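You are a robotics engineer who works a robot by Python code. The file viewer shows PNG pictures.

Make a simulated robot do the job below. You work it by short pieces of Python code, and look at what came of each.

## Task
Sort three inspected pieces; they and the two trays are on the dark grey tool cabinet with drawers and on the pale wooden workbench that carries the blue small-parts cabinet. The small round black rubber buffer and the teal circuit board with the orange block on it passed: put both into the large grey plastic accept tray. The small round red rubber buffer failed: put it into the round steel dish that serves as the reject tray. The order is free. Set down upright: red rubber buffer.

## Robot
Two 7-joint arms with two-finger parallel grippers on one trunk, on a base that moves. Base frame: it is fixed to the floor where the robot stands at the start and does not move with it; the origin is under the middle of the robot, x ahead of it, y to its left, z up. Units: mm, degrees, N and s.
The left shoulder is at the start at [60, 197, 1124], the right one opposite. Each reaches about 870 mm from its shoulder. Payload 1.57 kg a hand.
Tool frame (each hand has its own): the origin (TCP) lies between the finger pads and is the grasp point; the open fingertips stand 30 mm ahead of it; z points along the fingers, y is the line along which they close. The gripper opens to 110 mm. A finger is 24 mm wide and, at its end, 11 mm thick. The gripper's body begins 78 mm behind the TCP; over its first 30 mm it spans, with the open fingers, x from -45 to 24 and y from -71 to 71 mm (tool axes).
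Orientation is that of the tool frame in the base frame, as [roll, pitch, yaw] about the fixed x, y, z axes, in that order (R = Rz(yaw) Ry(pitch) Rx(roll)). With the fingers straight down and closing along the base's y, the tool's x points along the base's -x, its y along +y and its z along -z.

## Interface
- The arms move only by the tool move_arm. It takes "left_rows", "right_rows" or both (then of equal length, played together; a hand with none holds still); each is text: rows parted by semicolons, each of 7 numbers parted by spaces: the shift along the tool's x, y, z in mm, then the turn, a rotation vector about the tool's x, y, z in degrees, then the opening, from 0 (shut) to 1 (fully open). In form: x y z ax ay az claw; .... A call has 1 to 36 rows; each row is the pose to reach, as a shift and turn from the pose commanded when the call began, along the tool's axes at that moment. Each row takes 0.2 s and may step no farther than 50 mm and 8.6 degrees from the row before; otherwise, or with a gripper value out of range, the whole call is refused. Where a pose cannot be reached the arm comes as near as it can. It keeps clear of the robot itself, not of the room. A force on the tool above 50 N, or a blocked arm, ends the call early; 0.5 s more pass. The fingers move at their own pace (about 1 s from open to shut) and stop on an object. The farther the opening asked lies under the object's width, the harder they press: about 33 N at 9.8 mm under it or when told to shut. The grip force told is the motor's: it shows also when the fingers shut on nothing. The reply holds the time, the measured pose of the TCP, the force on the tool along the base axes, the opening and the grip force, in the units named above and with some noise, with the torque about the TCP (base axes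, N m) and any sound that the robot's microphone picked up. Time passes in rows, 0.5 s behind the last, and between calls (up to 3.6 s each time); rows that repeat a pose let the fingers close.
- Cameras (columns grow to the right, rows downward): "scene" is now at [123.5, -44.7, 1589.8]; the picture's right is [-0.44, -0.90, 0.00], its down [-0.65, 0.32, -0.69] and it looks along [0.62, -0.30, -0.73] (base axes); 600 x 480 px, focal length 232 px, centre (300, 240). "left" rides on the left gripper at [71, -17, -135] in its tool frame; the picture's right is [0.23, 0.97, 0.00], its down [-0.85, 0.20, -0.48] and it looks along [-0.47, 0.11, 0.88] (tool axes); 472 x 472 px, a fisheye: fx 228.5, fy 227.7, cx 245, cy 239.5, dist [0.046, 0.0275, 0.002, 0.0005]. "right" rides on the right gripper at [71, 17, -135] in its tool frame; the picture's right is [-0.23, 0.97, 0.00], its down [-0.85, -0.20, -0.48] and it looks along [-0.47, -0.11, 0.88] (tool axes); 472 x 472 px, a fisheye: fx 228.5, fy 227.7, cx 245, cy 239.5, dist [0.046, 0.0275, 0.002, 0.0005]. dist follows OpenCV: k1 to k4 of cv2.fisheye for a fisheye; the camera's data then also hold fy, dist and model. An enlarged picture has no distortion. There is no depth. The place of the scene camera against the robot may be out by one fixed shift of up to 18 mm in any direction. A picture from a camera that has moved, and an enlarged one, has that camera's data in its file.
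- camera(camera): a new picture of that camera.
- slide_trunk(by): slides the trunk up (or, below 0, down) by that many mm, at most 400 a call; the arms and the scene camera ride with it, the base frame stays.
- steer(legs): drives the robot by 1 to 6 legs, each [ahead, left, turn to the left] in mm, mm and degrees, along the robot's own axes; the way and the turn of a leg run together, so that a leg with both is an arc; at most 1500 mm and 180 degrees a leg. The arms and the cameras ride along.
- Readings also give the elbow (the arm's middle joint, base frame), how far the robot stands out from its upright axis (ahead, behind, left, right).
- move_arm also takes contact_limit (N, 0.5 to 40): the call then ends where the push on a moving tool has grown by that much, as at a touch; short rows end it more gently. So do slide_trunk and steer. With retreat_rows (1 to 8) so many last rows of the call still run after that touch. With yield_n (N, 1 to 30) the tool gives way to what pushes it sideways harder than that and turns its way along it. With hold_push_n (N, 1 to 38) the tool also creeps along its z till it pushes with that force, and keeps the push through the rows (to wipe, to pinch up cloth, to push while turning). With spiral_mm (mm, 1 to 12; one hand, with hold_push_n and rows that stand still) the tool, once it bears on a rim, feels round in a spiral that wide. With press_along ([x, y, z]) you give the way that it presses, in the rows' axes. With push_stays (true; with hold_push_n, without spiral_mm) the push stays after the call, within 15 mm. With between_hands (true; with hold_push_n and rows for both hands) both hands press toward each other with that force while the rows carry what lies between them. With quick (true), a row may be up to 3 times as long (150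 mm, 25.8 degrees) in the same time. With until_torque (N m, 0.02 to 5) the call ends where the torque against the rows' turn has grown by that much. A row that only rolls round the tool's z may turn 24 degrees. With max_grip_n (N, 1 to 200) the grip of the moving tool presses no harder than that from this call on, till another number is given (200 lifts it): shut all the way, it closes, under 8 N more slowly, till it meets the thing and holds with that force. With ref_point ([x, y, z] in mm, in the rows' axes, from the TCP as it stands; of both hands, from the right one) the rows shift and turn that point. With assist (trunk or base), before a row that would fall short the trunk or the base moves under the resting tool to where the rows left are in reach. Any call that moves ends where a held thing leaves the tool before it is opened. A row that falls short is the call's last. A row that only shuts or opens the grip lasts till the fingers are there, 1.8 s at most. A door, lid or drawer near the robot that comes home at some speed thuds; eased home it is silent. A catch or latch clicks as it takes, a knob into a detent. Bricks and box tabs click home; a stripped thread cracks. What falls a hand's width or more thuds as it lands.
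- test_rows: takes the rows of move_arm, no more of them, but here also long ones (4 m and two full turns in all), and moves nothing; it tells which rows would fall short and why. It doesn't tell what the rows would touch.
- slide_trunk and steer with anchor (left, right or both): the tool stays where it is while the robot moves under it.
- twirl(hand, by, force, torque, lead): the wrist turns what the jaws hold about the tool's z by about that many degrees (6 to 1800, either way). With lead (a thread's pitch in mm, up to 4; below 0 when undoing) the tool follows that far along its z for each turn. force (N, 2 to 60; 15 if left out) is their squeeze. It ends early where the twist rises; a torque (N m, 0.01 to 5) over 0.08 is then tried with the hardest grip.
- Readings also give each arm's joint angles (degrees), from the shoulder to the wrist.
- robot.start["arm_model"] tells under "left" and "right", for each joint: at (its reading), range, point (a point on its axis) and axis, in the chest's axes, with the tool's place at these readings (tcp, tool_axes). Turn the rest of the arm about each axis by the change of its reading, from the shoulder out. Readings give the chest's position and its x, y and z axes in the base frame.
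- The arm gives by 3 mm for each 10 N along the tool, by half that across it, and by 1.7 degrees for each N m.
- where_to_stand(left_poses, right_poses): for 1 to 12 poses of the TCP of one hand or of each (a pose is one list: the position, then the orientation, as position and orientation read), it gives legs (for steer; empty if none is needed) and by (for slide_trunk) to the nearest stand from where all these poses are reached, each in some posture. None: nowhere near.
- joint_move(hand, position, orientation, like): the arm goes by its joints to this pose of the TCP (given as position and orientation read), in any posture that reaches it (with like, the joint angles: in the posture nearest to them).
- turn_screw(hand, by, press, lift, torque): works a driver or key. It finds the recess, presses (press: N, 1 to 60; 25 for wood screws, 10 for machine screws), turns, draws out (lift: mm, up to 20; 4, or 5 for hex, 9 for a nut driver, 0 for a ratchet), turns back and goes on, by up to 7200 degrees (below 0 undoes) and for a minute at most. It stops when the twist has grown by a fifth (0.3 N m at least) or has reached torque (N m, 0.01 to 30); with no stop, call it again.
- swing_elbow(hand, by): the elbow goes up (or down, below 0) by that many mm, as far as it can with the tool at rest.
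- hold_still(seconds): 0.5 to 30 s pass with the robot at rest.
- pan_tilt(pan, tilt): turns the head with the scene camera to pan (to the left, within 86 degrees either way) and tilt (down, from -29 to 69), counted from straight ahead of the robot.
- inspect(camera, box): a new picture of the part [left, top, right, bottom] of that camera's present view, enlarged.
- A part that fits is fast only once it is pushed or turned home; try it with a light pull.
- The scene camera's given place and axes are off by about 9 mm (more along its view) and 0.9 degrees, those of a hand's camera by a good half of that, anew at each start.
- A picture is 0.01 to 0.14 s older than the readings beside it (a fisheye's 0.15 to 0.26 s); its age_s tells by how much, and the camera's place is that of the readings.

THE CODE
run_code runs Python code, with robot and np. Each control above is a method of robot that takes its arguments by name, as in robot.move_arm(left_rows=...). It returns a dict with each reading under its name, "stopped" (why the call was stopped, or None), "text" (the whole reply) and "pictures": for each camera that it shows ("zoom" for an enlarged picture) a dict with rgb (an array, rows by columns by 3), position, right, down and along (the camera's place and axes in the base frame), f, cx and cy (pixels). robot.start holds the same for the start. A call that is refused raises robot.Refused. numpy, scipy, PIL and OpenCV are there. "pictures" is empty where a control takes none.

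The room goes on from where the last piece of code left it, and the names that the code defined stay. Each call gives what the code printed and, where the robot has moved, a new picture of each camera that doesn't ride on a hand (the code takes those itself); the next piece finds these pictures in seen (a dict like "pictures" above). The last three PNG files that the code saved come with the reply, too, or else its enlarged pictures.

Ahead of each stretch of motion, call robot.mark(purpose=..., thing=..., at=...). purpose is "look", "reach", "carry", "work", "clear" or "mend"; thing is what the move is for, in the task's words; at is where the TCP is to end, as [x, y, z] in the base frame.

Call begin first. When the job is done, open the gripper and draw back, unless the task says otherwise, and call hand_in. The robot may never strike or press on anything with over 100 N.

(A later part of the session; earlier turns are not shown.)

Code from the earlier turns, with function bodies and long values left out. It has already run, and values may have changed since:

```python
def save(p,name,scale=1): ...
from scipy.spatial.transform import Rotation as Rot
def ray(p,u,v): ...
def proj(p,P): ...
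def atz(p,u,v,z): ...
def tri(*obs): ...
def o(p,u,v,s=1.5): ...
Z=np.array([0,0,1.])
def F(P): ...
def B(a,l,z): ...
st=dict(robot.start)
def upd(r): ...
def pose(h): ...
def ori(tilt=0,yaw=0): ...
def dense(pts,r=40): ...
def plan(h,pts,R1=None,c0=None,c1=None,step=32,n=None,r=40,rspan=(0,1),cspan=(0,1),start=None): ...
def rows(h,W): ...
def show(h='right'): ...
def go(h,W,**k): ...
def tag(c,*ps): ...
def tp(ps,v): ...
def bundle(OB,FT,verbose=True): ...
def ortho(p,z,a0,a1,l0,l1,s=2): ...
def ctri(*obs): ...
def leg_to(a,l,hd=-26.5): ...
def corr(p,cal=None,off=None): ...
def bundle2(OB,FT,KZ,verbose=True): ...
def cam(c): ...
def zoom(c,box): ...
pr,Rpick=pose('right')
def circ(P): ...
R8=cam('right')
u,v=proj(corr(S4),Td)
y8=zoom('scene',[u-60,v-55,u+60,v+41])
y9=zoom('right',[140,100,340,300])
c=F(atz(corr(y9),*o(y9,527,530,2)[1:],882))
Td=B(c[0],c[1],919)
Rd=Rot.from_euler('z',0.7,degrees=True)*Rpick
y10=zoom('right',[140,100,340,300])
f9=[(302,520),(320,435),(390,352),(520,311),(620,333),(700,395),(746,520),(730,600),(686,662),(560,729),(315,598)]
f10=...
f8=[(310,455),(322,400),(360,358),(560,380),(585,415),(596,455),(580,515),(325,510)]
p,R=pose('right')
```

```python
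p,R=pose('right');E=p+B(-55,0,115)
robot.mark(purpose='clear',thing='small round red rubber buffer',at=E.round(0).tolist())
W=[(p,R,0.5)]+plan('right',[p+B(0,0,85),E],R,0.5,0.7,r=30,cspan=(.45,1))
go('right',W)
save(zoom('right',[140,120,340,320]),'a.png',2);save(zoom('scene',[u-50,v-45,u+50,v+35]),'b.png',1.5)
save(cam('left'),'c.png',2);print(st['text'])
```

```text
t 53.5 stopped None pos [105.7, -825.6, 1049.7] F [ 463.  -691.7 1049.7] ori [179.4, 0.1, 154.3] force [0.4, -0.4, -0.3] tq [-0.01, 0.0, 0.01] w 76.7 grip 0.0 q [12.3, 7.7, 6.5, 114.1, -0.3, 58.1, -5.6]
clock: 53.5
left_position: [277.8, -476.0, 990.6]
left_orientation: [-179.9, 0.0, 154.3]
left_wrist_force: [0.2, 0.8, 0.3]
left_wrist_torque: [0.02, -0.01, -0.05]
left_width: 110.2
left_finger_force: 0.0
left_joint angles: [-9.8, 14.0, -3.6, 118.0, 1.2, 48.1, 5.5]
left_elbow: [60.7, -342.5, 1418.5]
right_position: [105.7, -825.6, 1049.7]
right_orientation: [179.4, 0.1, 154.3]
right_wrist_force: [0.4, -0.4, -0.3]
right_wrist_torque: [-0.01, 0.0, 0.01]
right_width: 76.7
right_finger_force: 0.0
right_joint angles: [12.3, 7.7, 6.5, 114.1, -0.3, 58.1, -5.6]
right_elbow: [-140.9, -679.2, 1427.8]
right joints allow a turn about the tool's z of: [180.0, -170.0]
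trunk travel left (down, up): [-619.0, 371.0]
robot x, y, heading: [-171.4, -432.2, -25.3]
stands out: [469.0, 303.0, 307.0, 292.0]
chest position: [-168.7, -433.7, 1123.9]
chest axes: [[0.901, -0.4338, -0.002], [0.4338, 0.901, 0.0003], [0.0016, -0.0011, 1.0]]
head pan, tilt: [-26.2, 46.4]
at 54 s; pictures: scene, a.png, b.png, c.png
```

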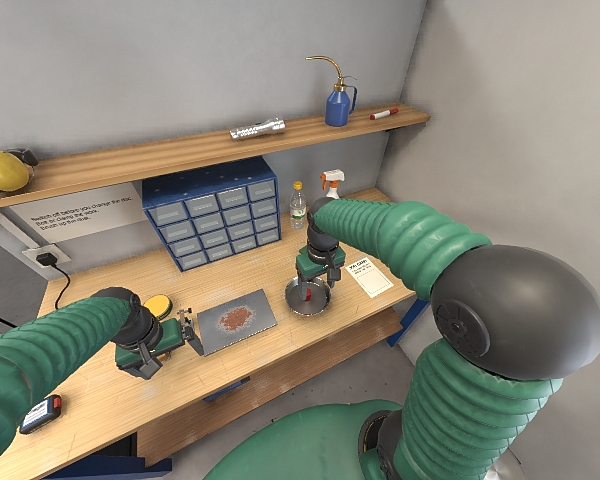

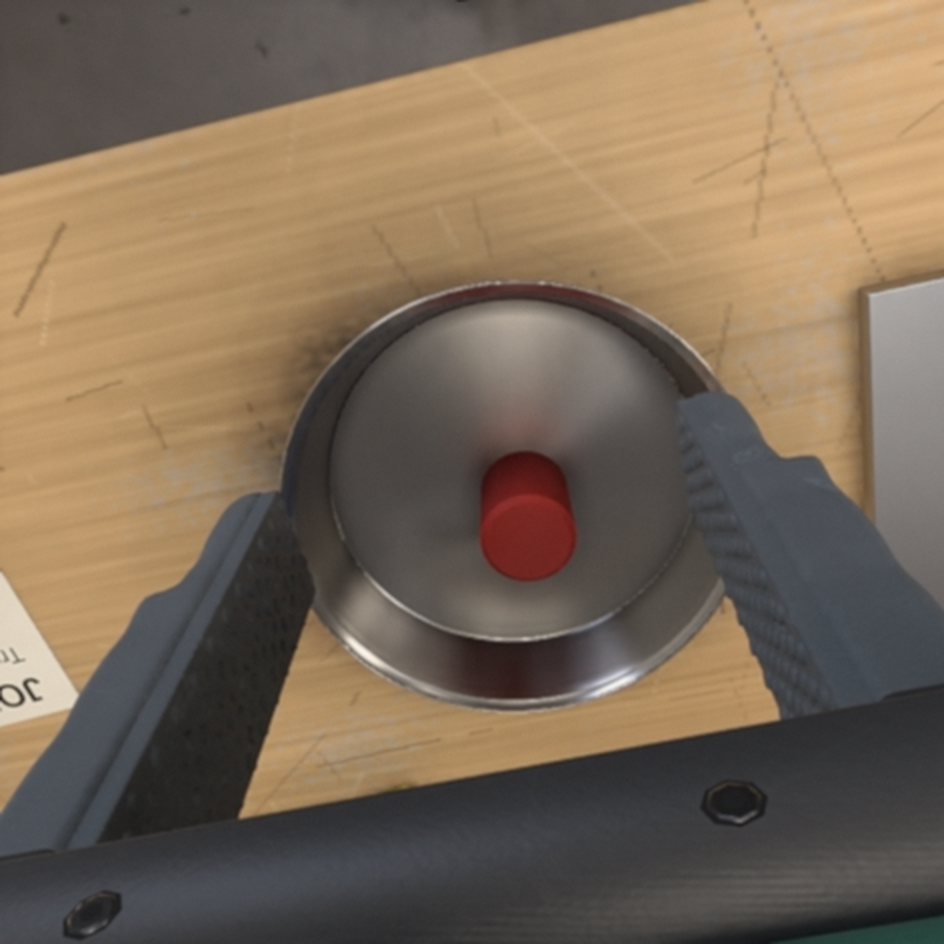

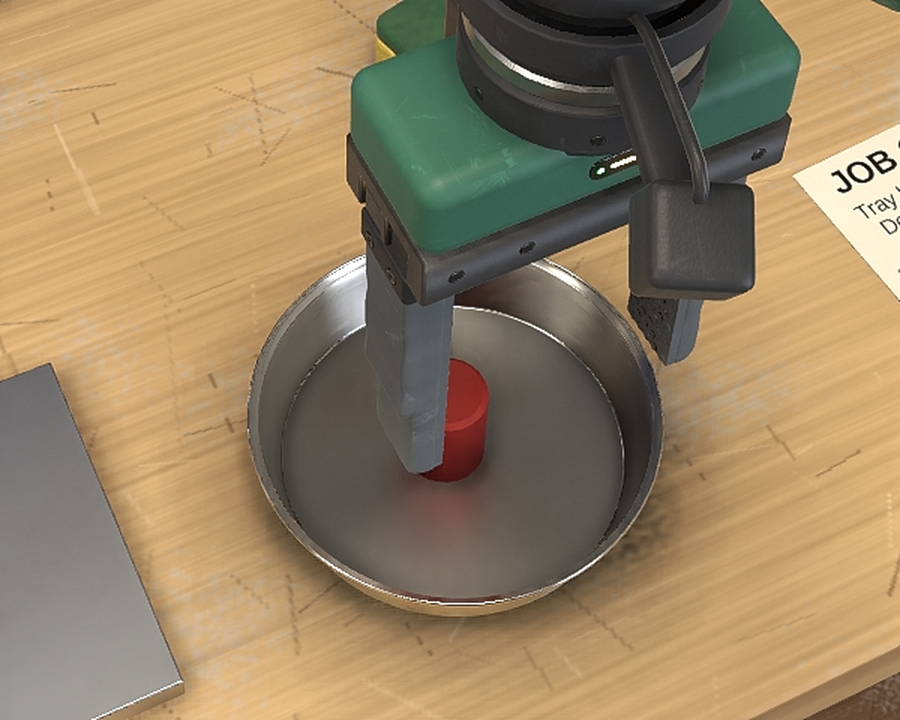

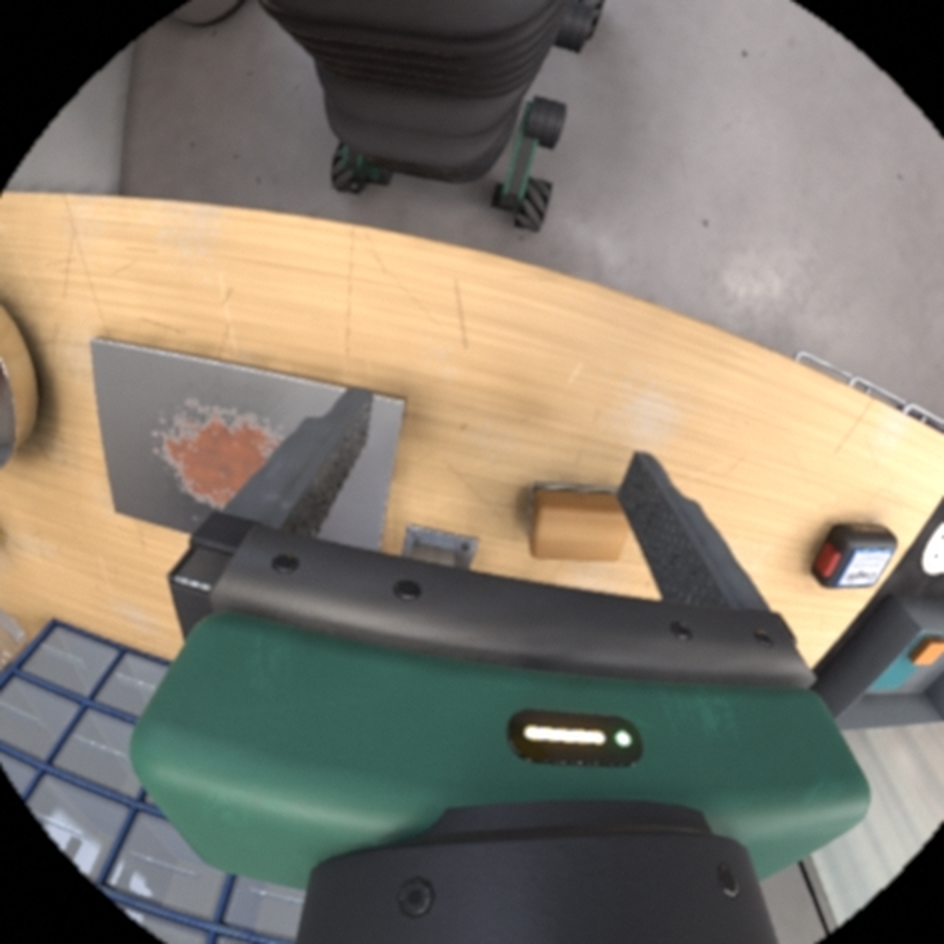

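Request:
hand_in()

```text
Handed in.
```

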